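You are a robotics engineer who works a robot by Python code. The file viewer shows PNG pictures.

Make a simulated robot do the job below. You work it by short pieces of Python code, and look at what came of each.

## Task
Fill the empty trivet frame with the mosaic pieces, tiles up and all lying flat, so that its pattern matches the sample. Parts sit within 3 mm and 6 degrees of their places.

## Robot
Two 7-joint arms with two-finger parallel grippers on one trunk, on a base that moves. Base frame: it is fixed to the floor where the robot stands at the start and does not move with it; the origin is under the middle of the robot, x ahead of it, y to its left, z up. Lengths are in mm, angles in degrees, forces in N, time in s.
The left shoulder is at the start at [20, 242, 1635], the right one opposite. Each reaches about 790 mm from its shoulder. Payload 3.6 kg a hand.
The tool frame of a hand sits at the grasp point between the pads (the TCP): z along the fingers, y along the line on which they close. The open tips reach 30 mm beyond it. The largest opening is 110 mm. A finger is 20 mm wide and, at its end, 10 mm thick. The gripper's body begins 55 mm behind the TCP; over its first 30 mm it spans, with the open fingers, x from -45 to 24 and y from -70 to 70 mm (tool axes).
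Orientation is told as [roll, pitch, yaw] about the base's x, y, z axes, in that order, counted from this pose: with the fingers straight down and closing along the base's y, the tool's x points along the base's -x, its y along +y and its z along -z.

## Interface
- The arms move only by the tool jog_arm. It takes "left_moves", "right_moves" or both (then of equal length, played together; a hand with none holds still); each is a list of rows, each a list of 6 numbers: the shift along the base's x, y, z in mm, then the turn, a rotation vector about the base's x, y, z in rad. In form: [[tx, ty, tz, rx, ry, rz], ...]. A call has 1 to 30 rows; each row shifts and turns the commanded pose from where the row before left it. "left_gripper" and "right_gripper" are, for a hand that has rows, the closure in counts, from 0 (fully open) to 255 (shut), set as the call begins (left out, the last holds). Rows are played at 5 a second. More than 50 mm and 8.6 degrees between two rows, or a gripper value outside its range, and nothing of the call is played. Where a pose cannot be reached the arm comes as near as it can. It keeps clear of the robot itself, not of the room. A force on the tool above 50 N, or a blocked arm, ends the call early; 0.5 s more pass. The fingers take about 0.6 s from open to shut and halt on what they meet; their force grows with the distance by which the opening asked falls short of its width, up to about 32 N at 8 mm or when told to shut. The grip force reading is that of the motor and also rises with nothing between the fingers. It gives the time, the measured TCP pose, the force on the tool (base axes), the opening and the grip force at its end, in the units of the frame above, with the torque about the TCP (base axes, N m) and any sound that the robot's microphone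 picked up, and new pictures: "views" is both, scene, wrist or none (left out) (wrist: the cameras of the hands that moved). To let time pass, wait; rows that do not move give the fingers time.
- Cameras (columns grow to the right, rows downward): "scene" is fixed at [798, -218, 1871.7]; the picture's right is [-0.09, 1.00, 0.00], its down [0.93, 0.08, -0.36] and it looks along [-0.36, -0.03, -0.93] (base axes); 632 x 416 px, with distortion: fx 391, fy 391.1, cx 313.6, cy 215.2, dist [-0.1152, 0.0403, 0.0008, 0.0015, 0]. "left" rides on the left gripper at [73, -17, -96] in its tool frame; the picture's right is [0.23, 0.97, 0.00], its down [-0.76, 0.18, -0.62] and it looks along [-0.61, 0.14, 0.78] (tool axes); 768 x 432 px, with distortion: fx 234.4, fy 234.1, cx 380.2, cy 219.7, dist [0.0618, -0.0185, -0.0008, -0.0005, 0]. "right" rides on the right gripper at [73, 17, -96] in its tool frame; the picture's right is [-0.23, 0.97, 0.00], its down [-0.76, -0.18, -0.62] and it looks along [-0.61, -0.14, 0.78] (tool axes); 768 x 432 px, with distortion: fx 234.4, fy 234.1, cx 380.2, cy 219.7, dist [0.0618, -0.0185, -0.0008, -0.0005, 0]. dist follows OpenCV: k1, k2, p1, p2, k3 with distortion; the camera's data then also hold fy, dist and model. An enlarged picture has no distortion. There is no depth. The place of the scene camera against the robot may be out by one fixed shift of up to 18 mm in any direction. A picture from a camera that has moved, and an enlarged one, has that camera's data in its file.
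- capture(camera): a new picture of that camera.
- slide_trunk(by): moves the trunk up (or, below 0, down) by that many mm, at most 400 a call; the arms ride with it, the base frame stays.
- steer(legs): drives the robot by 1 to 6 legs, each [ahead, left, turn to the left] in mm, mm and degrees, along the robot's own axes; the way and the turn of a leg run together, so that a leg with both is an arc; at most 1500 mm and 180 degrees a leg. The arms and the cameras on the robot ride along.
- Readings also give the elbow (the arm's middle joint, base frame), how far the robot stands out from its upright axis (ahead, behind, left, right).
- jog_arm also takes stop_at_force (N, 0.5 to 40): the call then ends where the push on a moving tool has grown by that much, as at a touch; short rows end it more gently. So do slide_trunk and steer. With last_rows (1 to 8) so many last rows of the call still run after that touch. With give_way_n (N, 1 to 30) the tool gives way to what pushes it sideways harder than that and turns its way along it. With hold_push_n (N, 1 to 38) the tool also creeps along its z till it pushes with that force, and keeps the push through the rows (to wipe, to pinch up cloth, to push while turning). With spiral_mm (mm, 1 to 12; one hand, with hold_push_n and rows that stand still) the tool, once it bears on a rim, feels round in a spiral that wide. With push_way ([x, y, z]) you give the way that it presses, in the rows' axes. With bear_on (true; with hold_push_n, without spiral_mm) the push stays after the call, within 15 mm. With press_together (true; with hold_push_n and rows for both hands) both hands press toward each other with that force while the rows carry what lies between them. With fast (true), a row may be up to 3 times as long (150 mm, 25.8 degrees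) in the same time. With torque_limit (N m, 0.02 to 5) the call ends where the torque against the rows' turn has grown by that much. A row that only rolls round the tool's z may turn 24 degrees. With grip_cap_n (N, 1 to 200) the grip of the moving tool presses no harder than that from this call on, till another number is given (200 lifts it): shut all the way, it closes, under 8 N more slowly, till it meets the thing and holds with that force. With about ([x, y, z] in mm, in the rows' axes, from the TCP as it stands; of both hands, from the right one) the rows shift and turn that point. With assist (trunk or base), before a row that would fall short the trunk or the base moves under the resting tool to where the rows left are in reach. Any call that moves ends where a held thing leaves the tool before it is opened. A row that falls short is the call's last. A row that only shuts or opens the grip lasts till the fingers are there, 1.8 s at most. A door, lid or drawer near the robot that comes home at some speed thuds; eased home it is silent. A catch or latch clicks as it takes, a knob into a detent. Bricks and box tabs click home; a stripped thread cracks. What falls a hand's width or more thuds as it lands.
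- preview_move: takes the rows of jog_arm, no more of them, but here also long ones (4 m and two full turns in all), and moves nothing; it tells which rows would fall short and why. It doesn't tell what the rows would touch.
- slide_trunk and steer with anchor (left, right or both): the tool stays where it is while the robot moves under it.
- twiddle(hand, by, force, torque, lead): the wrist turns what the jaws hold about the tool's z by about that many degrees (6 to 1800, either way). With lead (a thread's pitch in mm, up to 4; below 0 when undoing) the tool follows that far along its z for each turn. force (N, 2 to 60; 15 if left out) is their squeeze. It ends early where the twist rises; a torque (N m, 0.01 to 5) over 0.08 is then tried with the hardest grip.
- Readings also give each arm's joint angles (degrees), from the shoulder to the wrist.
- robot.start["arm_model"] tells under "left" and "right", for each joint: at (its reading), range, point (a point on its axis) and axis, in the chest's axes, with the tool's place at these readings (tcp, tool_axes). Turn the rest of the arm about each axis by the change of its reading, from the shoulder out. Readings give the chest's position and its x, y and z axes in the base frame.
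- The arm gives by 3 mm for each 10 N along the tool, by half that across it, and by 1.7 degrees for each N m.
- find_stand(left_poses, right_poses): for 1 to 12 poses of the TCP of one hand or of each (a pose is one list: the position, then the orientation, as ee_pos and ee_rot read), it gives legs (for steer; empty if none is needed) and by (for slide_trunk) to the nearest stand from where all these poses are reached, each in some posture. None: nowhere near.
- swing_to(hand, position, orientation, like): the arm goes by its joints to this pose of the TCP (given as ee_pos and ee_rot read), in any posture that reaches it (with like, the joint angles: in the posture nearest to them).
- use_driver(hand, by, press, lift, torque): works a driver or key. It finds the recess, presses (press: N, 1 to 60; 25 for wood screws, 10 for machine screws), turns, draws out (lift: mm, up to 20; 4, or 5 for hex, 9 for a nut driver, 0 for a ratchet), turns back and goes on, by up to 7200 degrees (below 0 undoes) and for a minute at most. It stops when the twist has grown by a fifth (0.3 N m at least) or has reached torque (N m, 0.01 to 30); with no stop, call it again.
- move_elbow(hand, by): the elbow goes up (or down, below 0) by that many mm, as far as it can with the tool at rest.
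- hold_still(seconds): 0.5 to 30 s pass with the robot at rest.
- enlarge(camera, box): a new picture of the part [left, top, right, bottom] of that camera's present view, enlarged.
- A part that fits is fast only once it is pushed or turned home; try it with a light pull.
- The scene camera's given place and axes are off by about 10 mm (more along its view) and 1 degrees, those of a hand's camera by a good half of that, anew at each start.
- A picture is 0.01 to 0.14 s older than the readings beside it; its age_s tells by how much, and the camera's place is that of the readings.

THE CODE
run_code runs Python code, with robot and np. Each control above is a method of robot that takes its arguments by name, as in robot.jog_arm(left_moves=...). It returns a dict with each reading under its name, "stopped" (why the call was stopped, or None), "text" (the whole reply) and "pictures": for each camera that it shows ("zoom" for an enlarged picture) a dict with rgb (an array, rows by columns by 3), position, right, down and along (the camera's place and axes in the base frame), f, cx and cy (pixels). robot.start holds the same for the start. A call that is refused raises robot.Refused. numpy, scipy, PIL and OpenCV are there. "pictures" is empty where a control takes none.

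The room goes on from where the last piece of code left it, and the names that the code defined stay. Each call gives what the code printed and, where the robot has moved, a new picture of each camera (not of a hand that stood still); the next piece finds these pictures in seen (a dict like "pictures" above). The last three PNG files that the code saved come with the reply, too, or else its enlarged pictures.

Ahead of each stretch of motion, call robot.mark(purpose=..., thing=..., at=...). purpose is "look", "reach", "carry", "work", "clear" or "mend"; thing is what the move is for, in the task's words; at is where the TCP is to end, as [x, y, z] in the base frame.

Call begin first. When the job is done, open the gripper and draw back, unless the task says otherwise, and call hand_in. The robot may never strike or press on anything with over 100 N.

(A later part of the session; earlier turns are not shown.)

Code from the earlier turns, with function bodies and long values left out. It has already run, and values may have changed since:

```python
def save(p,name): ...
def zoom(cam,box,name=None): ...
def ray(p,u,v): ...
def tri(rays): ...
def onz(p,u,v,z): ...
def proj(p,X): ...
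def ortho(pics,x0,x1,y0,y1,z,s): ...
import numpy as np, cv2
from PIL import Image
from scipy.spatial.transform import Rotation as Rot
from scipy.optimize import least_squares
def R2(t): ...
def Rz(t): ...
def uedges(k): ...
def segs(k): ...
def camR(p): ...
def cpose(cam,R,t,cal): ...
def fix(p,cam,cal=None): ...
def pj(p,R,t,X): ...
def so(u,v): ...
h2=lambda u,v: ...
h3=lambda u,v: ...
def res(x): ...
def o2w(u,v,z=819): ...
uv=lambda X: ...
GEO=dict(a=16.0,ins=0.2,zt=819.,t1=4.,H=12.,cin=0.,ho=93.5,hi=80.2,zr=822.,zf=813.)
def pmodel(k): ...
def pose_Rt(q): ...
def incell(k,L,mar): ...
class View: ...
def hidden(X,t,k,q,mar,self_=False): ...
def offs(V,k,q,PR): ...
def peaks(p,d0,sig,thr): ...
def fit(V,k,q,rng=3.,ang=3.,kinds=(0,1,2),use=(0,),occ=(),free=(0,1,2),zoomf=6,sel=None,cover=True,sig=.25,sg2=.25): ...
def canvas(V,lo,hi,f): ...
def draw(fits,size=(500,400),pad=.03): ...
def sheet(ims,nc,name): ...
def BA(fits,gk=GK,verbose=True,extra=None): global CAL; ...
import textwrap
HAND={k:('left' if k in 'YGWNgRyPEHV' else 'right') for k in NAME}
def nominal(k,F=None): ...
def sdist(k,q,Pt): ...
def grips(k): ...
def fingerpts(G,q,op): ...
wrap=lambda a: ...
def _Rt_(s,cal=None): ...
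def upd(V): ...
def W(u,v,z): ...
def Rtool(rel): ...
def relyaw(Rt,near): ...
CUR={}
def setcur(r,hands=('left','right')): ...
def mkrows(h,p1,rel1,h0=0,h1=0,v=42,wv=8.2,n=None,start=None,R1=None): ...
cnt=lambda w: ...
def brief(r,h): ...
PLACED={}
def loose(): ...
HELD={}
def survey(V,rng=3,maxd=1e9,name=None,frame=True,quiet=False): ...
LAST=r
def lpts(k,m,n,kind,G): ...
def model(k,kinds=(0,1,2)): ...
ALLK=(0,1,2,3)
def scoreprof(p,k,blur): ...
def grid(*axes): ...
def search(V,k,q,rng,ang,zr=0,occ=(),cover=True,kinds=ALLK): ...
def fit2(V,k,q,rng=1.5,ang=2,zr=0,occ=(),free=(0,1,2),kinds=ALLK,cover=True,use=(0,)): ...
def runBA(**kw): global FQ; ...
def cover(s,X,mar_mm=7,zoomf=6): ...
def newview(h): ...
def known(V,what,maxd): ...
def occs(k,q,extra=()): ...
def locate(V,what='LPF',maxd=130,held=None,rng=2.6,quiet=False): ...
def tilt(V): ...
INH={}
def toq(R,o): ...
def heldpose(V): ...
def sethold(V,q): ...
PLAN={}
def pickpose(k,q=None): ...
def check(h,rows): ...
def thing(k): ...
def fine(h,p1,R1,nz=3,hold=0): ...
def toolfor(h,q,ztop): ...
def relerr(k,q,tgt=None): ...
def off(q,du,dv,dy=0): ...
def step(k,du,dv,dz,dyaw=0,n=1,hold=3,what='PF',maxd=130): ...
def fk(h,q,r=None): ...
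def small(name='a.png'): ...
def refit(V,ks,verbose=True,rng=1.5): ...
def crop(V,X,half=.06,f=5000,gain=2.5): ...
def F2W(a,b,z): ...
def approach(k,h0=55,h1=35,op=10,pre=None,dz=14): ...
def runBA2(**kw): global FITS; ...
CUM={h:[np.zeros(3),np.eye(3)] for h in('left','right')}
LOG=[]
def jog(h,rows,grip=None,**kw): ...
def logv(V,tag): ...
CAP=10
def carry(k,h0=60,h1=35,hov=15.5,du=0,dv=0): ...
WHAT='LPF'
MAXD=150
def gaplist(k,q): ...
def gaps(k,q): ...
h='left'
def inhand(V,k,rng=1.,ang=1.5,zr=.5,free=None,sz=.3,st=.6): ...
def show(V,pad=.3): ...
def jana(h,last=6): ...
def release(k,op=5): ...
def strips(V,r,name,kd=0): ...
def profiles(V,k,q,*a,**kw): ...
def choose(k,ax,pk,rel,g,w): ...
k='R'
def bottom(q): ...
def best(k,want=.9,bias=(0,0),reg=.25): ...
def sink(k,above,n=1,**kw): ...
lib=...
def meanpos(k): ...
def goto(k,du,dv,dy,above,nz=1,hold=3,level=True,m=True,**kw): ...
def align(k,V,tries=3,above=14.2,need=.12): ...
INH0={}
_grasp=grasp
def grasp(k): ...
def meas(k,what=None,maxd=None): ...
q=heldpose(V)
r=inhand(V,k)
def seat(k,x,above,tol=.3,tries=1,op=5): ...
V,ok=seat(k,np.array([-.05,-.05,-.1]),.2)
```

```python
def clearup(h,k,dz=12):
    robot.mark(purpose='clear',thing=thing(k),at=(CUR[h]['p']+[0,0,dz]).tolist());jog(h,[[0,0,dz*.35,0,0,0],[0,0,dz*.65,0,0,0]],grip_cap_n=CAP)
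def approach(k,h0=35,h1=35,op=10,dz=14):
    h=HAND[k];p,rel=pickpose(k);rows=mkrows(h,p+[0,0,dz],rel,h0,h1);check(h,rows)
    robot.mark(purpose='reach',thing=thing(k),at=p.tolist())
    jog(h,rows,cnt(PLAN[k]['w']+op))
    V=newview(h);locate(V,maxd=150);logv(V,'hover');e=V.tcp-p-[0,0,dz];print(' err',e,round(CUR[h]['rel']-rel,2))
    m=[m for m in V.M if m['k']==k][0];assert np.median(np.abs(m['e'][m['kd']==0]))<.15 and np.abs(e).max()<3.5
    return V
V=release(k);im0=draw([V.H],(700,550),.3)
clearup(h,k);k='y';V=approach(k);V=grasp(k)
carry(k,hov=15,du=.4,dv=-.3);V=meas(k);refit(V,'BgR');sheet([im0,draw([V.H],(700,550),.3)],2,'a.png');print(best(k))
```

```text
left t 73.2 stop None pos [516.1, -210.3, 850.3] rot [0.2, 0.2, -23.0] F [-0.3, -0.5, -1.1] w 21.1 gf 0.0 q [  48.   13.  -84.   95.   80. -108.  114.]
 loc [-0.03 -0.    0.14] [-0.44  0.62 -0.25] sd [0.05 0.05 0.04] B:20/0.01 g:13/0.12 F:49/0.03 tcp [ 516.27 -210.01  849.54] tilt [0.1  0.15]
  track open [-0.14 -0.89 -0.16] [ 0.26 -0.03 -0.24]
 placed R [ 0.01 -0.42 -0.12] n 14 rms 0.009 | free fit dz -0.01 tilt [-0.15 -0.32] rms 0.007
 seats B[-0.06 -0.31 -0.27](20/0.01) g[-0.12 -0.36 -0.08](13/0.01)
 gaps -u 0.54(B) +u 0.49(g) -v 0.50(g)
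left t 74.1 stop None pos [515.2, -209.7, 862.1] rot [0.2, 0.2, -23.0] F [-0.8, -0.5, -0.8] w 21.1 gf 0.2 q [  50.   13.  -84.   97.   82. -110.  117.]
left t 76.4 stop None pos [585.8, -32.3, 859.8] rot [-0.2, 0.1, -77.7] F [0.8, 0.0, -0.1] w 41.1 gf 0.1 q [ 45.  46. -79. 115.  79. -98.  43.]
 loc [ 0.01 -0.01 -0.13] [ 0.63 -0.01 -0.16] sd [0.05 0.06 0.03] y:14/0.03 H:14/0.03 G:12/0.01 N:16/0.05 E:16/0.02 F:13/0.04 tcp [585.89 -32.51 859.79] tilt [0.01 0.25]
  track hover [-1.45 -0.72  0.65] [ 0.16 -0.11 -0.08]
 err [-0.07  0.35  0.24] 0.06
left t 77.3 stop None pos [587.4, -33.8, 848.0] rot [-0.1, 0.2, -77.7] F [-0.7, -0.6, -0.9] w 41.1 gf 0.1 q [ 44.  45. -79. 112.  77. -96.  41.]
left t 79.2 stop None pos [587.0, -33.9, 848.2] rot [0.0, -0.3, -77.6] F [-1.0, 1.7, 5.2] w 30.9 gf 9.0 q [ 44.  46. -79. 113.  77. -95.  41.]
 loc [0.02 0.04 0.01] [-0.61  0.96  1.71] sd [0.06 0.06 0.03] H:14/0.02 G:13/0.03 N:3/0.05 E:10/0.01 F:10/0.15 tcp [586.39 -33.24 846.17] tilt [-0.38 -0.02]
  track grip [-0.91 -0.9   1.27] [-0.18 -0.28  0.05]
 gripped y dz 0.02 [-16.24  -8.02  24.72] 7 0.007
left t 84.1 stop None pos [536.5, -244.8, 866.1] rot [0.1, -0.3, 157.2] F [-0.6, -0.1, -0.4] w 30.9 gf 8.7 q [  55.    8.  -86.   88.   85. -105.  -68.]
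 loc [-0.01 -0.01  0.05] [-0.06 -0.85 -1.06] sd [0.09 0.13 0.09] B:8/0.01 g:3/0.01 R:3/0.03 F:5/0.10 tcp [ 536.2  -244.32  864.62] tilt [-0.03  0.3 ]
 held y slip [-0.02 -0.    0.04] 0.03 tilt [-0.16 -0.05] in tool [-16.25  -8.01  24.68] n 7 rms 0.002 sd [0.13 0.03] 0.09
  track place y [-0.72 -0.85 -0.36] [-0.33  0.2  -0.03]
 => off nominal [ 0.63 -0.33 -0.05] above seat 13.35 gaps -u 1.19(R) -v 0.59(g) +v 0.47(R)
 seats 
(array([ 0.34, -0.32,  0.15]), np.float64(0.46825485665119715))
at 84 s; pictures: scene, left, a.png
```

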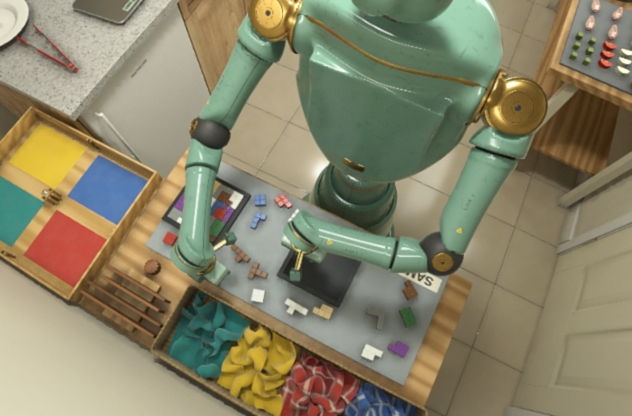

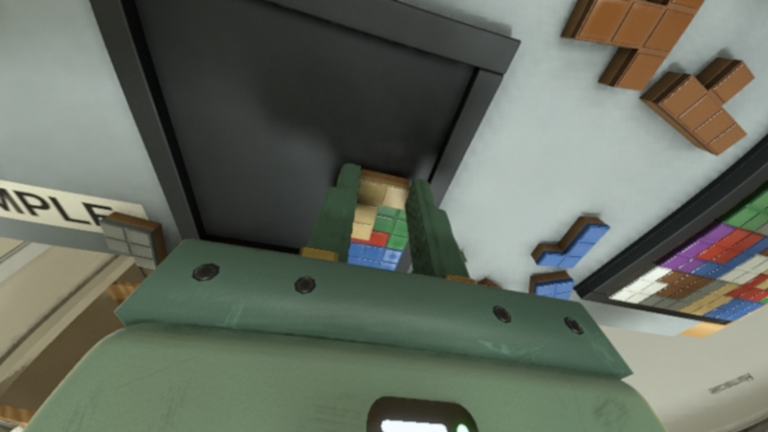

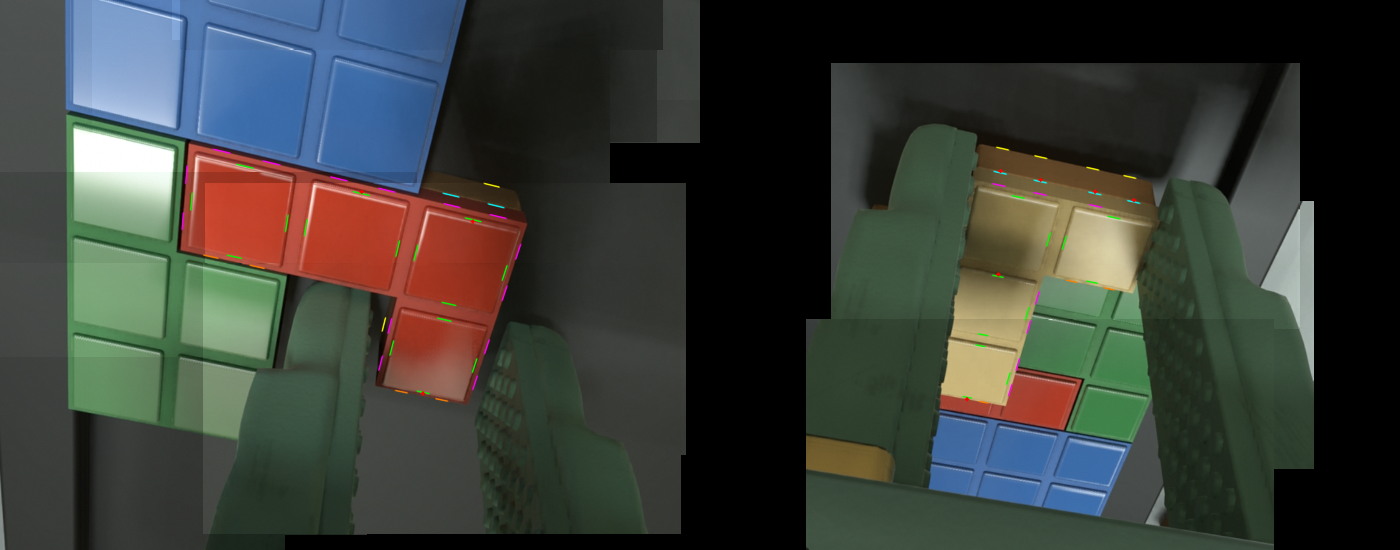

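```python
_carry=carry
def carry(k,**kw):
    h=HAND[k];A=[l['e'] for l in LOG if l['h']==h and l['tag'].startswith(('place','open')) and not l.get('touch')] or [l['e'] for l in LOG if l['h']==h and l['tag']=='hover']
    CUR[h]['p']=CUM[h][0]+np.mean(A,0);_carry(k,**kw)
def entered(k,V):
    h=HAND[k];d=np.linalg.norm(INH[h][1]-INH0[h][1]);a=np.degrees(Rot.from_matrix(INH[h][0]@INH0[h][0].T).magnitude())
    ok=V.H['q'][3]-GEO['zp']<11.8 and LAST[h+'_ft_force'][2]<3 and d<.7 and a<1.2;print(' entered',ok,'%.2f %.2f'%(d,a));return ok
V=sink(k,10)
if entered(k,V):V,ok=seat(k,np.array([-.05,-.3,0]),.3,tol=.35)
else:show(V)
```

```text
left t 85.0 stop None pos [535.9, -243.4, 861.4] rot [0.1, -0.3, 157.2] F [0.4, 0.1, -0.4] w 30.9 gf 9.1 q [  55.    8.  -86.   87.   84. -104.  -68.]
 loc [-0.    0.01  0.01] [-0.87 -1.24  0.91] sd [0.08 0.14 0.08] B:7/0.03 g:3/0.02 R:3/0.06 F:4/0.02 tcp [ 536.59 -244.69  861.25] tilt [-0.02  0.27]
 held y slip [-0.03 -0.02  0.05] 0.05 tilt [-0.16 -0.07] in tool [-16.25  -7.99  24.67] n 7 rms 0.003 sd [0.13 0.03] 0.09
  track place y [-0.23 -1.05 -0.38] [-0.31  0.18 -0.19]
 => off nominal [ 1.16 -0.49 -0.19] above seat 9.99 gaps -u 1.75(R) -v 0.43(g) +v 0.58(R)
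 entered True 0.06 0.08
left t 85.9 stop None pos [534.7, -243.1, 851.8] rot [0.1, -0.3, 157.2] F [0.1, 0.0, -0.6] w 31.2 gf 3.9 q [  54.    8.  -86.   86.   82. -103.  -70.]
 loc [ 0.    0.01 -0.05] [ 0.18 -0.28 -0.1 ] sd [0.1  0.11 0.1 ] B:6/0.07 g:9/0.07 R:5/0.08 tcp [ 534.41 -244.32  850.83] tilt [0.08 0.4 ]
 held y slip [-0.03  0.    0.03] 0.04 tilt [-0.02  0.05] in tool [-16.27  -8.02  24.69] n 7 rms 0.001 sd [0.13 0.03] 0.09
  track place y [-1.37 -1.61 -0.98] [-0.27  0.33 -0.15]
 => off nominal [-1.08 -0.97 -0.17] above seat -0.40 gaps -u -0.52(R) -v -0.02(g) +v 1.05(R)
left t 86.8 stop None pos [534.8, -243.1, 852.0] rot [0.1, -0.3, 157.2] F [-0.5, 0.9, 0.6] w 31.2 gf 4.8 q [  54.    8.  -86.   86.   82. -103.  -70.]
 loc [ 0.    0.01 -0.06] [ 0.08 -0.31 -0.06] sd [0.1  0.12 0.1 ] B:6/0.07 g:9/0.08 R:5/0.09 tcp [ 534.54 -244.34  850.94] tilt [0.07 0.38]
 held y slip [-0.02  0.03  0.06] 0.03 tilt [0.   0.07] in tool [-16.26  -8.04  24.66] n 7 rms 0.001 sd [0.13 0.03] 0.09
  track place y [-2.02 -1.89 -1.21] [-0.26  0.31 -0.16]
 => off nominal [-0.94 -0.91 -0.18] above seat -0.27 gaps -u -0.39(R) -v 0.04(g) +v 0.98(R)
at 87 s; pictures: scene, left, a.png
```

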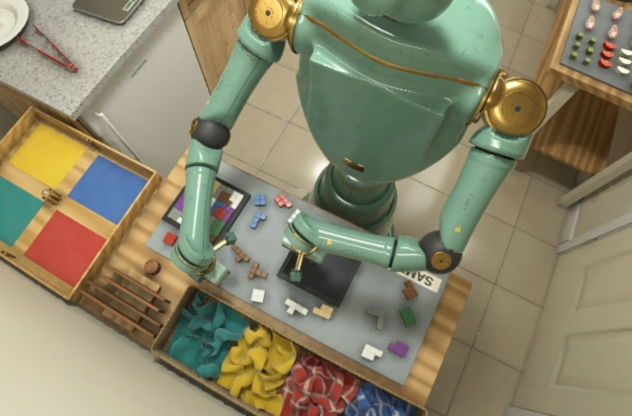

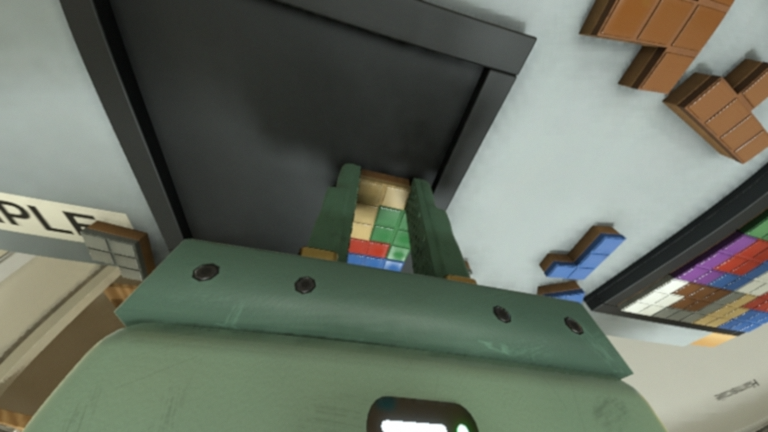

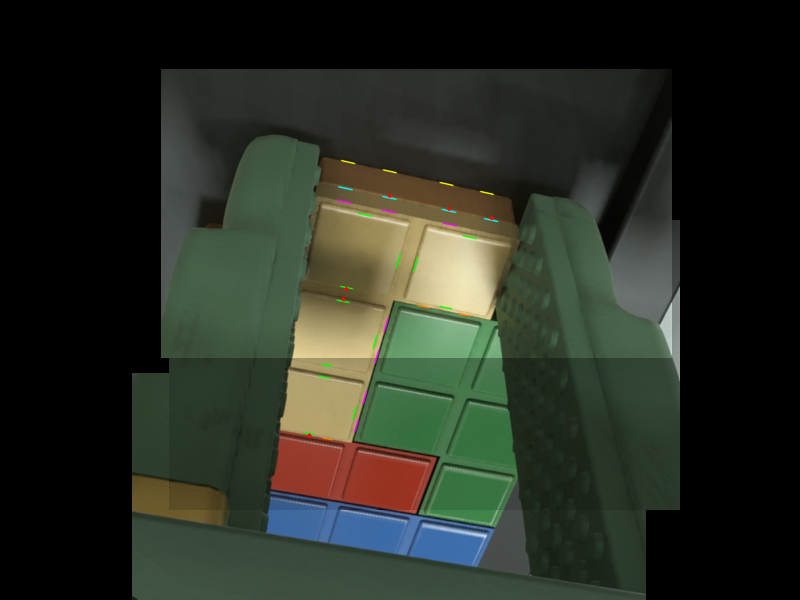

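```python
locate(V,'LF',200,held=k)
Image.fromarray(draw(V.M,(1500,900),.05)).save('a.png')
```

```text
loc [-0.   -0.    0.01] [-0.15 -0.83 -0.26] sd [0.11 0.18 0.16] b:10/0.05 tcp [ 534.31 -244.96  850.73] tilt [0.07 0.37]
at 87 s; pictures: a.png
```

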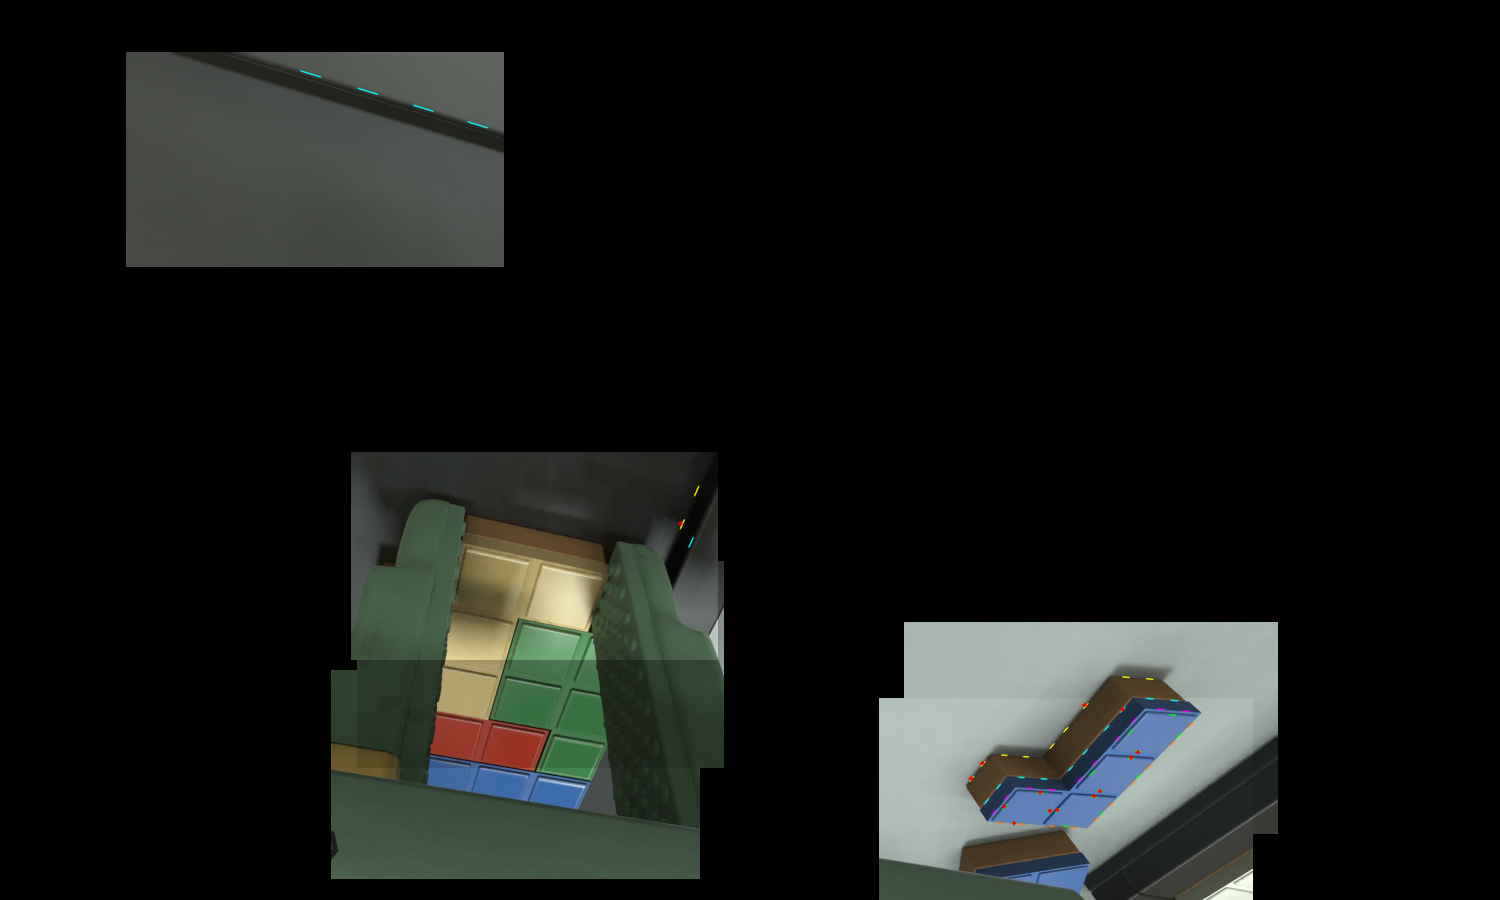

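```python
src=open('lib2.py').read().replace("mar=mar_mm/dep*np.sqrt(1+(xy**2).sum(1))","mar=np.minimum(mar_mm/dep*np.sqrt(1+(xy**2).sum(1)),.05)");open('lib2.py','w').write(src)
i=src.index("    def cover(s");j=src.index("def hidden");exec(textwrap.dedent(src[i:j]).replace('def cover','def _cover'))
lib=r'''
_locate=locate
def emeas(V,k,q,occ,sel=None):
    PR=profiles(V,k,q,1.5,ALLK,occ,False,sel=sel)
    if len(PR)<3:return None
    d=np.array([peaks(p,0,max(.17*p['sc'],1.3/p['f']),1.5 if k=='F' else 3) for p in PR]);g=np.isfinite(d);offs(V,k,q,PR);A=PR[0]['_A']
    if g.sum()<3:return None
    sc=np.array([p['sc'] for p in PR])[g]
    return dict(V=V,k=k,q=q,m=A[0][g],n=A[1][g],kd=A[2][g],xy=(A[3]+A[4]*d[:,None])[g],nn=A[4][g],sc=sc,f=np.array([p['f'] for p in PR])[g],e=d[g]/sc)
def joint(V,held=None,sig=.3,maxd=None,what=None):
    maxd=maxd or MAXD;what=what or WHAT
    _locate(V,what,maxd,held,quiet=True);O,sel=known(V,what,maxd);ex=[(held,heldpose(V))] if held else [];Q=dict(O)
    for k,q in O:
        if k in PLACED:
            s=search(V,k,q,.9,1.,0,occs(k,q,ex),False)
            if s is not None:Q[k]=s
    for it in range(2):
        M=[m for m in(emeas(V,k,Q[k],occs(k,Q[k],ex),sel if k=='F' else None) for k in Q) if m];ks=[m['k'] for m in M if m['k'] in PLACED]
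        for m in M:m['L']=lpts(m['k'],m['m'],m['n'],m['kd'],GEO)
        xy,nn=[np.vstack([m[x] for m in M]) for x in('xy','nn')]
        sg=np.concatenate([np.where(m['kd']==0,.6,2.5) if m['k']!='F' else np.choose(m['kd'],[1.5,2.5,2.]) for m in M])
        def poses(x):
            P=dict(Q)
            for i,k in enumerate(ks):P[k]=np.r_[PLACED[k]+x[6+3*i:9+3*i],GEO['zp']]
            return P
        def pts(P):return [m['L']@Rz(P[m['k']][2]).T+P[m['k']][[0,1,3]] for m in M]
        def f(x):
            V.dv=x[:6];e=((V.nrm(np.vstack(pts(poses(x))))-xy)*nn).sum(1)*1400/sg;p=(x[6:].reshape(-1,3)/[sig,sig,np.radians(sig*1.5)]).ravel()*3
            return np.r_[np.sign(e)*np.sqrt(2*np.log1p(e*e/2)),x[:6]/np.array([.0005,.0005,.001,.8,.8,.8]),np.sign(p)*np.sqrt(2*(np.sqrt(1+p*p)-1))]
        s=least_squares(f,np.r_[V.dv,np.ravel([Q[k][:3]-PLACED[k] for k in ks])],x_scale=[.005]*3+[1]*3+[1,1,.03]*len(ks));V.dv=s.x[:6].copy();upd(V);Q=poses(s.x)
    sd=np.sqrt(np.diag(np.linalg.inv(s.jac.T@s.jac)))
    for m,X in zip(M,pts(Q)):m['e']=-((V.nrm(X)-m['xy'])*m['nn']).sum(1)/m['sc'];m['q']=Q[m['k']]
    mv=[]
    for i,k in enumerate(ks):
        d=s.x[6+3*i:9+3*i];PLACED[k]=Q[k][:3]
        if np.linalg.norm(d[:2])>.15 or abs(np.degrees(d[2]))>.25:mv.append('%s%s'%(k,relerr(k,PLACED[k])))
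    print(' loc',np.degrees(V.dv[:3]),V.dv[3:],'sd',sd[3:6],' '.join('%s:%d/%.2f'%(m['k'],(m['kd']==0).sum(),np.median(np.abs(m['e'][m['kd']==0]))) for m in M if (m['kd']==0).any()),'| moved',' '.join(mv))
    V.M=M
    if V.live:CUR[V.cam].update(p=V.tcp.copy(),R=V.Rt.copy(),rel=relyaw(V.Rt,CUR[V.cam]['rel']))
def seats(): print(' SEATS',' '.join('%s%s'%(k,relerr(k,PLACED[k])) for k in PLACED))
def meas(k):
    h=HAND[k];V=newview(h);INH[h]=INH0[h];low=heldpose(V)[3]-GEO['zp']<12.5;joint(V,k,.3 if low else .15);r=inhand(V,k);logv(V,'place '+k)
    if np.linalg.norm(LAST[h+'_ft_force'])>2 or low:LOG[-1]['touch']=True
    print(' => off nominal',relerr(k,r['q']),'above seat %.2f'%(r['q'][3]-GEO['zp']),'gaps',gaps(k,bottom(r['q'])));return V
def release(k,op=5):
    h=HAND[k];robot.mark(purpose='clear',thing=thing(k),at=CUR[h]['p'].tolist());q=toq(CUR[h]['R']@INH[h][0],CUR[h]['p']+CUR[h]['R']@INH[h][1])
    jog(h,[[0.]*6],cnt(PLAN[k]['w']+op))
    V=newview(h);sethold(V,np.r_[q[:3],GEO['zp']]);joint(V,k);HELD.pop(h);logv(V,'open')
    r=fit2(V,k,np.r_[q[:3],GEO['zp']],rng=1.5,ang=3,occ=occs(k,q));PLACED[k]=r['q'][:3];r['placed']=True;V.H=r
    r6=fit(V,k,r['q'],rng=0,kinds=ALLK,free=range(4),cover=False,sig=.15,occ=occs(k,q))
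    print(' placed',k,relerr(k,r['q']),'n',r['n_'],'rms %.3f'%r['rms'],'| free fit dz %.2f'%(r6['q'][3]-GEO['zp']),'rms %.3f'%r6['rms'],'gaps',gaps(k,PLACED[k]));seats();show(V);return V
'''
open('lib12.py','w').write(lib);exec(lib)
joint(V,k);r=inhand(V,k);print(relerr(k,r['q']),r['q'][3]-GEO['zp'],gaps(k,r['q']));seats()
Image.fromarray(draw(V.M,(1500,900),.05)).save('a.png')
```

```text
loc [ 0.02 -0.03  0.04] [ 0.43 -0.1   0.55] sd [0.06 0.08 0.03] n:9/0.01 B:6/0.02 g:9/0.01 R:5/0.01 F:26/0.06 | moved R[-0.17 -0.48 -0.14]
 held y slip [ 0.02 -0.    0.04] -0.01 tilt [0.08 0.03] in tool [-16.24  -8.05  24.62] n 7 rms 0.003 sd [0.13 0.03] 0.09
[-0.6  -0.68 -0.09] 0.33741035030425337 -u 0.14(R) -v 0.36(g) +v 0.70(R)
 SEATS B[-0.18 -0.36 -0.28] g[-0.22 -0.44 -0.09] R[-0.17 -0.48 -0.14]
at 87 s; pictures: a.png
```

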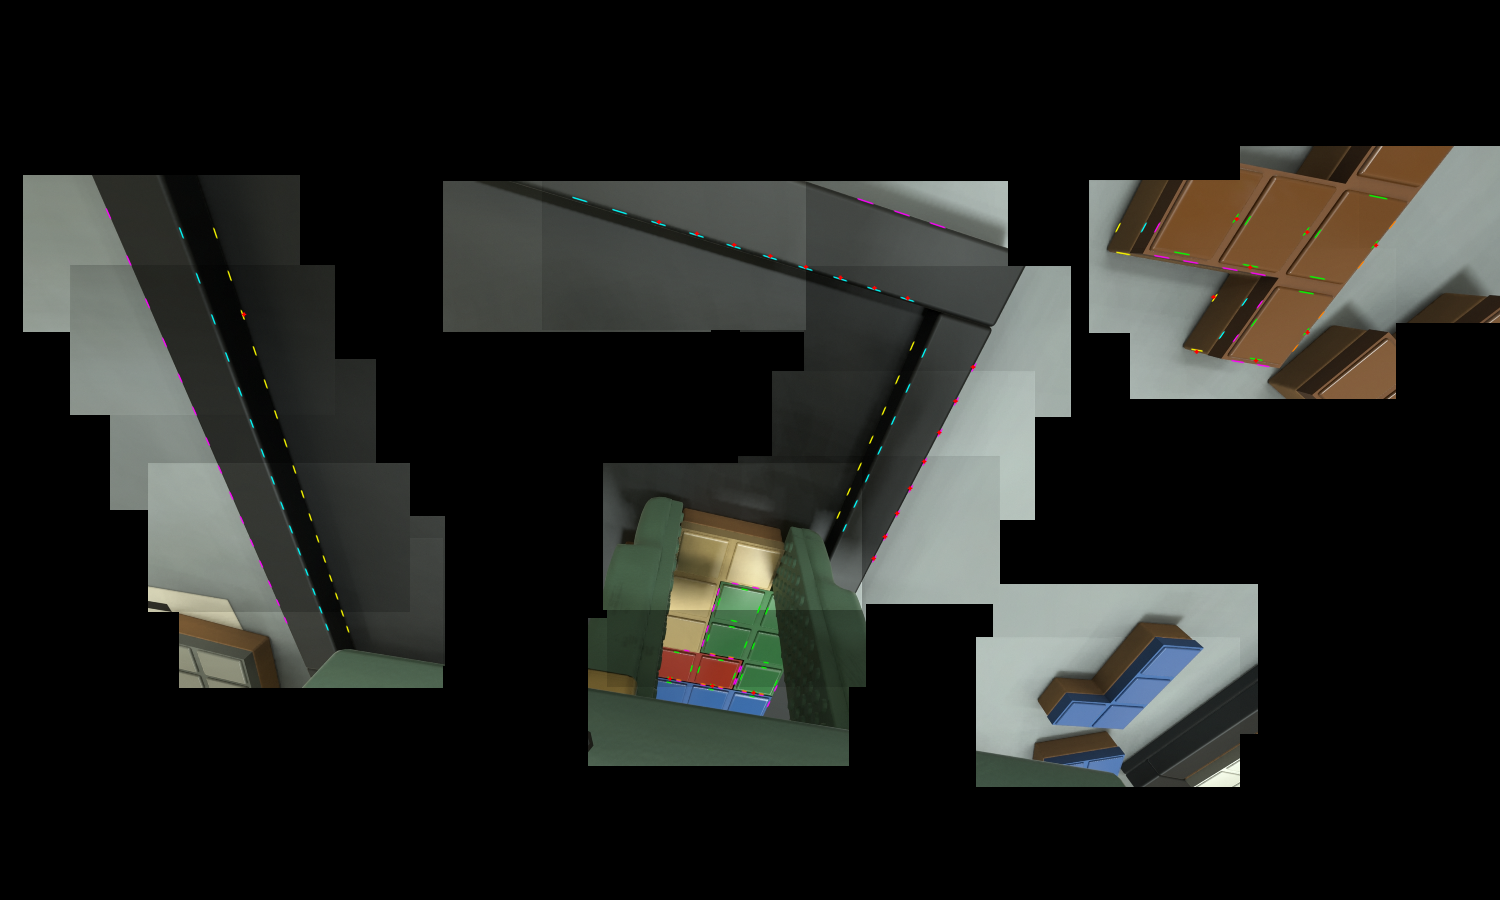

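```python
def nudge(k,du,dv,dz=0,dy=0,hold=3,**kw):
    jog(HAND[k],[np.r_[W(du,dv,dz),0,0,np.radians(dy)].tolist()]+[[0.]*6]*hold,**kw);return meas(k)
V=nudge(k,-.15,.4,0);show(V)
```

```text
left t 87.7 stop None pos [534.8, -243.1, 852.0] rot [0.1, -0.3, 157.2] F [1.4, -0.1, -0.5] w 31.2 gf 4.1 q [  54.    8.  -86.   86.   82. -103.  -70.]
 loc [ 0.03 -0.02  0.07] [ 0.47 -0.13  0.55] sd [0.06 0.08 0.03] n:9/0.02 B:6/0.02 g:9/0.03 R:5/0.02 F:26/0.05 | moved g[-0.24 -0.32  0.24]
 held y slip [ 0.01 -0.01  0.05] 0.04 tilt [-0.    0.02] in tool [-16.23  -8.02  24.67] n 7 rms 0.001 sd [0.13 0.03] 0.09
  track place y [-1.62 -2.11 -0.62] [-0.24  0.31 -0.04]
 => off nominal [-0.66 -0.77 -0.06] above seat 0.32 gaps -u 0.12(R) -v 0.03(g) +v 0.77(R)
at 88 s; pictures: scene, a.png
```

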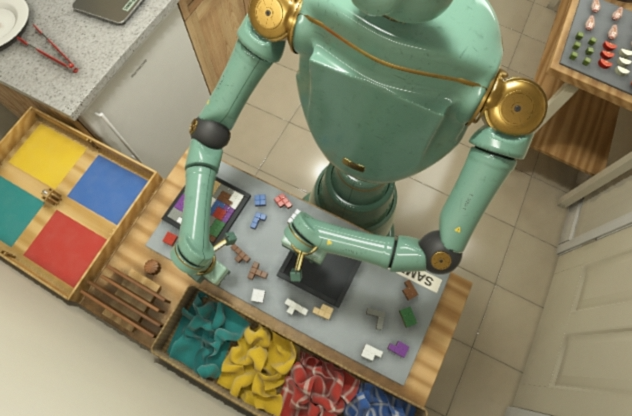

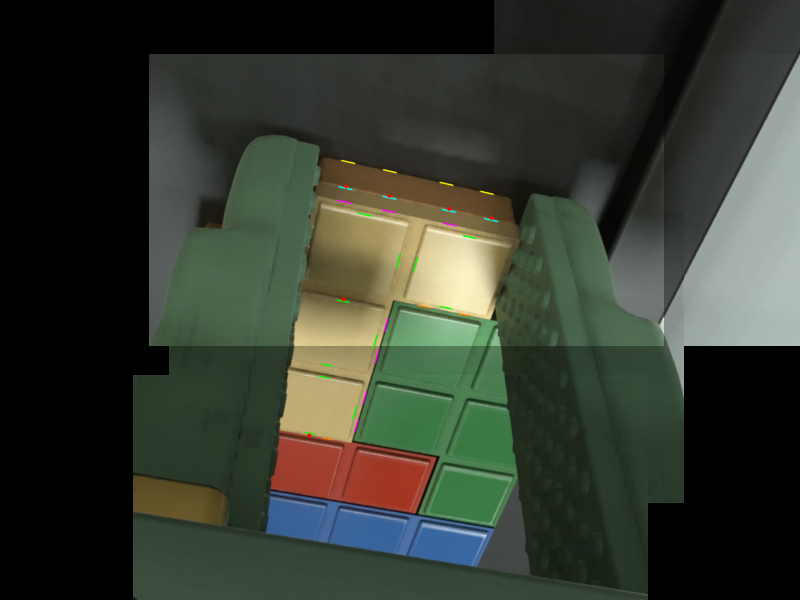

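```python
L=[l for l in LOG if l['h']=='left']
for a,b in zip(L[:-1],L[1:]):
    c=b['tcp']-b['e'];dc=c-(a['tcp']-a['e']);dt=b['tcp']-a['tcp']
    print(b['tag'].ljust(8),'cum',c,'cum_r',Rz(np.radians(22.5))@c,*(['dc',dc,'dt',dt,'dt_r',uv(dt),'dq',b['q']-a['q']] if np.abs(dc).max()<30 else []))
```

```text
grip     cum [ -0.53   0.46 -14.04] cum_r [ -0.67   0.22 -14.04] dc [ -0.53   0.46 -14.04] dt [ -0.53  -0.72 -13.68] dt_r [-0.21 -0.87] dq [-1.  -1.   0.2 -2.6 -1.2  2.4 -2.5]
place g  cum [-235.93 -119.34    6.46] cum_r [-172.3  -200.55    6.46]
place g  cum [-235.52 -119.71   -7.5 ] cum_r [-171.78 -200.73   -7.5 ] dc [  0.41  -0.37 -13.96] dt [  0.08   0.45 -14.29] dt_r [-0.11  0.45] dq [-1.5  0.1 -0.3 -1.3 -3.7  2.9 -1.9]
place g  cum [-235.58 -120.71   -7.85] cum_r [-171.45 -201.67   -7.85] dc [-0.06 -0.99 -0.35] dt [-0.5  -0.85 -0.55] dt_r [-0.13 -0.98] dq [ 0.  -0.2 -0.1 -0.4  0.  -0.1 -0.1]
place g  cum [-234.99 -120.92   -7.96] cum_r [-170.83 -201.64   -7.96] dc [ 0.58 -0.21 -0.12] dt [ 0.34 -0.08  0.54] dt_r [0.34 0.06] dq [0.  0.  0.1 0.1 0.1 0.1 0. ]
open     cum [-234.99 -120.92   -7.96] cum_r [-170.83 -201.64   -7.96] dc [-0.  0.  0.] dt [ 0.57 -0.86  0.01] dt_r [ 0.86 -0.57] dq [ 0.1 -0.1  0.  -0.3  0.1  0.  -0.2]
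hover    cum [-185.62  200.67   -0.55] cum_r [-248.28  114.36   -0.55]
grip     cum [-186.67  201.09  -16.57] cum_r [-249.42  114.35  -16.57] dc [ -1.05   0.42 -16.02] dt [ -1.45   0.26 -16.5 ] dt_r [-1.44 -0.33] dq [-1.4 -1.5 -0.5 -2.8 -1.8  2.1 -1.7]
place R  cum [-219.36  -82.27    3.51] cum_r [-171.17 -159.95    3.51]
place R  cum [-218.84  -84.14    1.84] cum_r [-169.99 -161.48    1.84] dc [ 0.51 -1.87 -1.67] dt [ 0.8  -2.72 -1.84] dt_r [ 1.8 -2.2] dq [-0.1 -0.5  0.  -1.  -0.3  0.3 -0.5]
place R  cum [-219.16  -83.31    2.06] cum_r [-170.6  -160.84    2.06] dc [-0.32  0.83  0.22] dt [ 0.23  0.85 -0.48] dt_r [-0.12  0.88] dq [ 0.   0.2  0.   0.1 -0.1  0.1 -0.6]
place R  cum [-219.62  -83.33    2.59] cum_r [-171.01 -161.03    2.59] dc [-0.46 -0.02  0.53] dt [-1.18 -0.04  0.92] dt_r [-1.07 -0.5 ] dq [ 0.1  0.  -0.1  0.3  0.2 -0.2  0.4]
place R  cum [-219.24  -83.61    2.3 ] cum_r [-170.56 -161.14    2.3 ] dc [ 0.38 -0.28 -0.28] dt [0.23 0.8  0.56] dt_r [-0.1   0.83] dq [ 0.   0.1  0.   0.2  0.1 -0.1  0. ]
place R  cum [-219.09  -83.76    1.96] cum_r [-170.36 -161.22    1.96] dc [ 0.15 -0.15 -0.34] dt [ 0.3  -0.19 -0.48] dt_r [ 0.36 -0.06] dq [ 0.   0.   0.  -0.2 -0.1  0.1 -0.1]
place R  cum [-218.89  -84.06   -2.54] cum_r [-170.06 -161.43   -2.54] dc [ 0.2 -0.3 -4.5] dt [ 0.02 -0.39 -5.34] dt_r [ 0.17 -0.35] dq [-0.5 -0.2 -0.1 -0.8 -1.   0.9 -0.9]
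place R  cum [-219.05  -84.01  -11.77] cum_r [-170.23 -161.45  -11.77] dc [-0.17  0.04 -9.23] dt [-0.48 -0.31 -9.  ] dt_r [-0.32 -0.47] dq [-0.9 -0.3 -0.1 -1.5 -1.6  1.4 -0.9]
place R  cum [-218.86  -83.81  -11.89] cum_r [-170.13 -161.18  -11.89] dc [ 0.19  0.2  -0.12] dt [ 0.32 -0.19 -0.22] dt_r [ 0.36 -0.05] dq [ 0.   0.   0.  -0.1  0.   0.  -0.1]
open     cum [-218.86  -83.81  -11.89] cum_r [-170.13 -161.18  -11.89] dc [0. 0. 0.] dt [ 0.79 -0.32 -0.54] dt_r [0.85 0.01] dq [ 0.  -0.1  0.1 -0.3  0.1  0.1 -0.3]
hover    cum [-148.1    93.02   -2.45] cum_r [-172.42   29.27   -2.45]
grip     cum [-148.03   92.67  -16.69] cum_r [-172.22   28.97  -16.69] dc [  0.07  -0.35 -14.24] dt [  0.5   -0.73 -13.62] dt_r [ 0.75 -0.48] dq [-1.5 -0.8 -0.1 -2.2 -2.7  2.4 -1.7]
place y  cum [-198.4  -118.37    3.39] cum_r [-138.   -185.29    3.39]
place y  cum [-198.4  -118.37    0.04] cum_r [-138.   -185.29    0.04] dc [ 0.    0.   -3.35] dt [ 0.38 -0.37 -3.37] dt_r [ 0.5  -0.19] dq [-0.3 -0.1  0.  -0.6 -0.5  0.6 -0.6]
place y  cum [-199.3  -117.93   -9.78] cum_r [-139.   -185.22   -9.78] dc [-0.9   0.44 -9.82] dt [ -2.17   0.37 -10.42] dt_r [-2.15 -0.51] dq [-1.1 -0.3 -0.3 -1.2 -1.6  1.4 -1.1]
place y  cum [-198.46 -117.95   -9.44] cum_r [-138.22 -184.92   -9.44] dc [ 0.84 -0.02  0.34] dt [ 0.13 -0.02  0.11] dt_r [0.13 0.03] dq [0.1 0.  0.  0.  0.  0.  0. ]
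place y  cum [-198.44 -117.52   -9.44] cum_r [-138.37 -184.52   -9.44] dc [0.02 0.43 0.  ] dt [0.3  0.06 0.59] dt_r [0.25 0.18] dq [0. 0. 0. 0. 0. 0. 0.]
at 88 s; pictures: none, as the robot has not moved
```

```python
V=nudge(k,.28,.15,0);show(V)
```

```text
left t 88.6 stop None pos [535.6, -242.8, 852.0] rot [0.1, -0.3, 157.2] F [-0.2, -0.6, -0.5] w 31.2 gf 4.1 q [  54.    8.  -86.   86.   83. -103.  -70.]
 loc [ 0.06 -0.    0.09] [ 0.71 -0.45  0.76] sd [0.06 0.08 0.03] n:9/0.02 B:6/0.01 g:9/0.01 R:5/0.03 F:27/0.09 | moved R[-0.66 -0.18 -0.2 ]
 held y slip [-0.01 -0.04  0.04] 0.07 tilt [-0.09 -0.  ] in tool [-16.23  -7.99  24.68] n 7 rms 0.001 sd [0.13 0.03] 0.09
  track place y [-1.09 -0.87 -0.07] [-0.28  0.25 -0.03]
 => off nominal [ 0.17  0.57 -0.01] above seat 0.83 gaps -u 1.06(g) -v 1.48(g) +v -0.22(R)
at 89 s; pictures: scene, a.png
```

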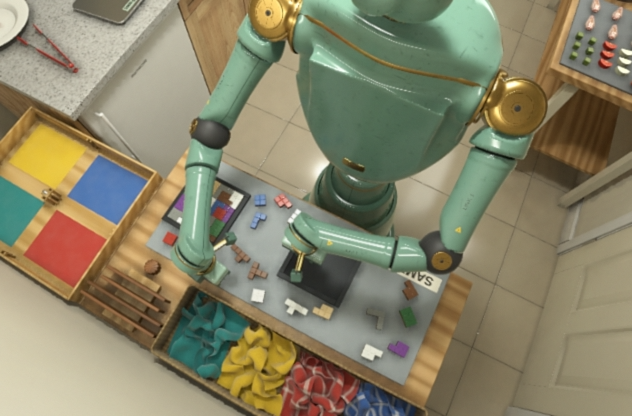

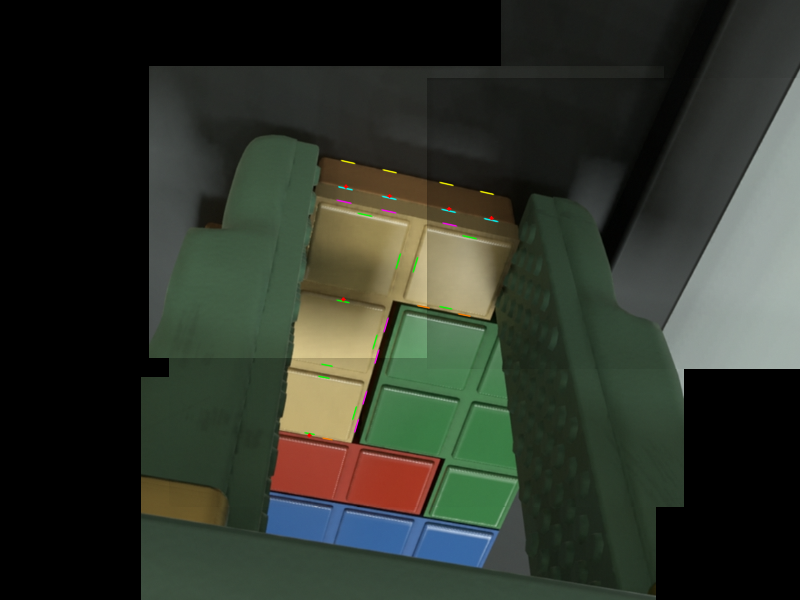

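```python
V=nudge(k,-.2,-.55,-.7);e=relerr(k,V.H['q'])
if abs(e[1])<.35 and -.6<e[0]<.3:V=release(k)
else:show(V)
```

```text
left t 89.5 stop None pos [537.0, -242.6, 852.0] rot [0.1, -0.3, 157.2] F [0.0, 1.1, 0.1] w 31.2 gf 4.3 q [  54.    8.  -86.   86.   82. -103.  -70.]
 loc [0.01 0.01 0.02] [ 1.35  0.05 -1.01] sd [0.06 0.08 0.03] n:9/0.03 B:6/0.02 g:9/0.01 R:5/0.04 F:27/0.06 | moved R[-0.23 -0.18 -0.06]
 held y slip [-0.   -0.01  0.07] 0.06 tilt [0.02 0.12] in tool [-16.24  -8.02  24.65] n 7 rms 0.002 sd [0.13 0.03] 0.09
  track place y [-1.   -0.92 -0.16] [-0.23  0.32 -0.02]
 => off nominal [ 0.01  0.01 -0.01] above seat 0.10 gaps -u 0.77(R) -v 1.04(g) +v 0.37(R)
left t 90.7 stop None pos [535.7, -244.2, 850.7] rot [-0.1, -0.2, 157.3] F [-0.4, 0.0, -0.1] w 35.7 gf 0.1 q [  54.    7.  -86.   86.   82. -103.  -70.]
 loc [ 0.06 -0.    0.08] [ 0.88 -0.49 -0.06] sd [0.06 0.08 0.03] n:9/0.04 B:8/0.02 g:10/0.01 R:7/0.03 F:27/0.07 | moved 
  track open [-0.97 -1.52 -0.47] [-0.04  0.16 -0.01]
 placed y [-0.01  0.07 -0.05] n 14 rms 0.022 | free fit dz 0.19 rms 0.017 gaps -u 0.78(R) -v 1.07(g) +v 0.37(R)
 SEATS B[-0.31 -0.43 -0.25] g[-0.43 -0.44  0.02] R[-0.23 -0.11  0.03] y[-0.01  0.07 -0.05]
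at 91 s; pictures: scene, left, a.png
```

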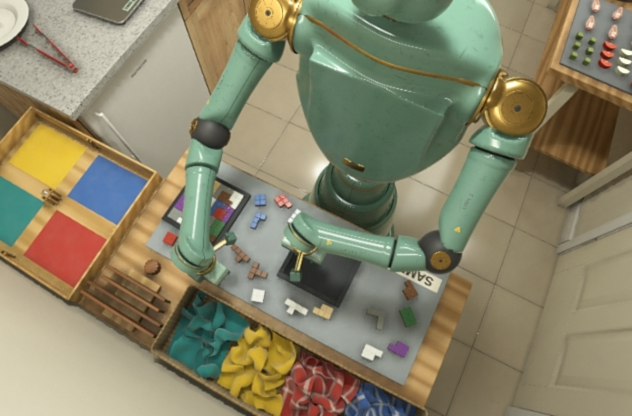

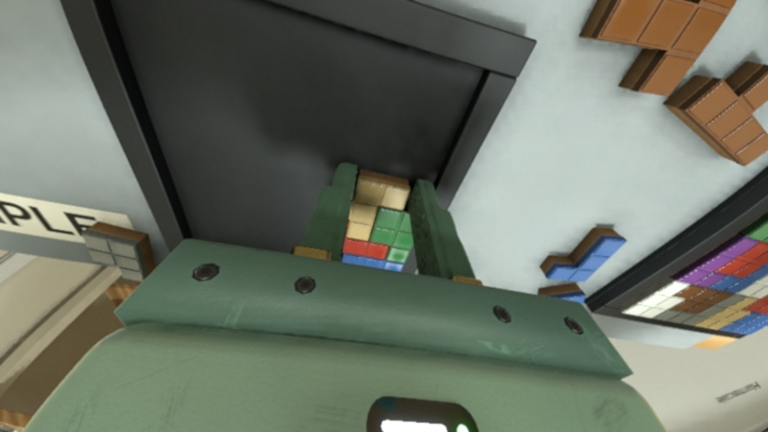

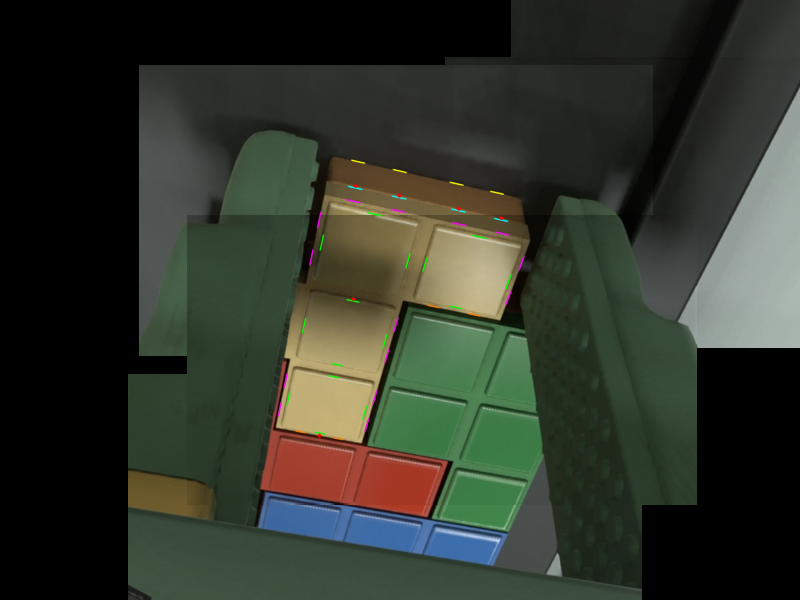

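```python
def fetch(k,prev=None,hov=15.2,want=.9):
    h=HAND[k]
    if prev:clearup(h,prev)
    V=approach(k);V=grasp(k);x,m=best(k,want);carry(k,hov=hov,du=x[0],dv=x[1]);V=meas(k);show(V);return V
def insert(k,V,tries=2,depth=10):
    V,ok=align(k,V,tries)
    if ok:V=sink(k,depth);ok=entered(k,V)
    show(V);return V,ok
k='P';V=fetch(k,'y');V,ok=insert(k,V)
```

```text
left t 91.5 stop None pos [536.8, -244.1, 864.1] rot [-0.1, -0.2, 157.3] F [-0.1, -1.1, 0.0] w 35.7 gf 0.2 q [  55.    8.  -86.   88.   84. -105.  -68.]
left t 94.8 stop None pos [758.6, 20.7, 861.3] rot [0.2, 0.2, -115.9] F [-0.5, 0.4, -0.4] w 41.6 gf 0.1 q [ 52.  46. -70.  83.  90. -90. -32.]
 loc [0.02 0.04 0.07] [-0.45 -0.06  1.18] sd [0.08 0.07 0.06] P:16/0.04 G:2/0.03 W:6/0.07 E:16/0.02 tcp [759.23  21.5  860.89] tilt [ 0.1  -0.26]
  track hover [-1.01 -0.34 -0.01] [ 0.05 -0.27 -0.23]
 err [-0.79  0.82 -0.66] -0.26
left t 96.2 stop None pos [762.0, 21.4, 847.1] rot [-0.3, -0.2, -115.6] F [0.0, 0.0, 0.0] w 41.6 gf 0.2 q [ 52.  44. -70.  80.  89. -88. -33.]
left t 97.4 stop None pos [762.1, 21.3, 846.8] rot [-0.1, 0.0, -115.6] F [0.0, -0.4, 0.0] w 30.8 gf 9.2 q [ 52.  44. -70.  80.  88. -88. -33.]
 loc [ 0.01 -0.    0.05] [0.34 0.83 0.25] sd [0.06 0.08 0.07] N:10/0.02 W:3/0.03 E:16/0.03 tcp [760.82  20.03 846.89] tilt [0.07 0.11]
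  track grip [-0.03 -0.62 -0.66] [ 0.07 -0.15 -0.09]
 gripped P dz -0.58 [-3.57  1.62 25.93] 7 0.01
left t 101.5 stop None pos [548.0, -266.0, 868.0] rot [0.3, -0.1, 157.1] F [0.5, 0.3, -0.4] w 30.9 gf 8.7 q [  56.    4.  -85.   81.   85. -104.  -71.]
 loc [0.05 0.03 0.1 ] [1.07 0.07 1.01] sd [0.06 0.07 0.03] n:17/0.03 B:4/0.01 g:7/0.01 R:3/0.02 y:2/0.01 F:35/0.05 | moved 
 held P slip [ 0.06 -0.    0.2 ] -0.08 tilt [-0.1  0.4] in tool [-3.52  1.59 25.72] n 8 rms 0.012 sd [0.09 0.04] 0.11
  track place P [-0.8  -0.76 -0.11] [-0.47  0.07  0.02]
 => off nominal [ 0.22 -0.14  0.03] above seat 14.98 gaps -u 0.73(y) -v 0.34(F) +v 0.83(y)
 target [0.28 0.14 0.22] min gap 0.53
 ALIGNED gap 0.34
left t 102.4 stop None pos [546.1, -267.8, 862.5] rot [0.3, -0.1, 157.1] F [1.0, 0.1, -0.1] w 30.9 gf 8.9 q [  56.    4.  -85.   80.   84. -103.  -72.]
 loc [0.01 0.   0.01] [-0.59 -0.68 -0.85] sd [0.06 0.08 0.04] n:14/0.04 B:3/0.04 g:8/0.03 R:3/0.02 y:3/0.04 F:34/0.08 | moved B[-0.11 -0.39 -0.21]
 held P slip [ 0.05 -0.01  0.24] -0.04 tilt [0.07 0.43] in tool [-3.52  1.61 25.69] n 8 rms 0.014 sd [0.09 0.04] 0.11
  track place P [-0.64 -1.49 -0.25] [-0.41  0.12 -0.2 ]
 => off nominal [ 0.35 -0.85 -0.15] above seat 9.90 gaps -u 0.88(y) -v -0.37(F) +v 1.43(y)
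 entered True 0.25 0.28
at 102 s; pictures: scene, left, a.png
```

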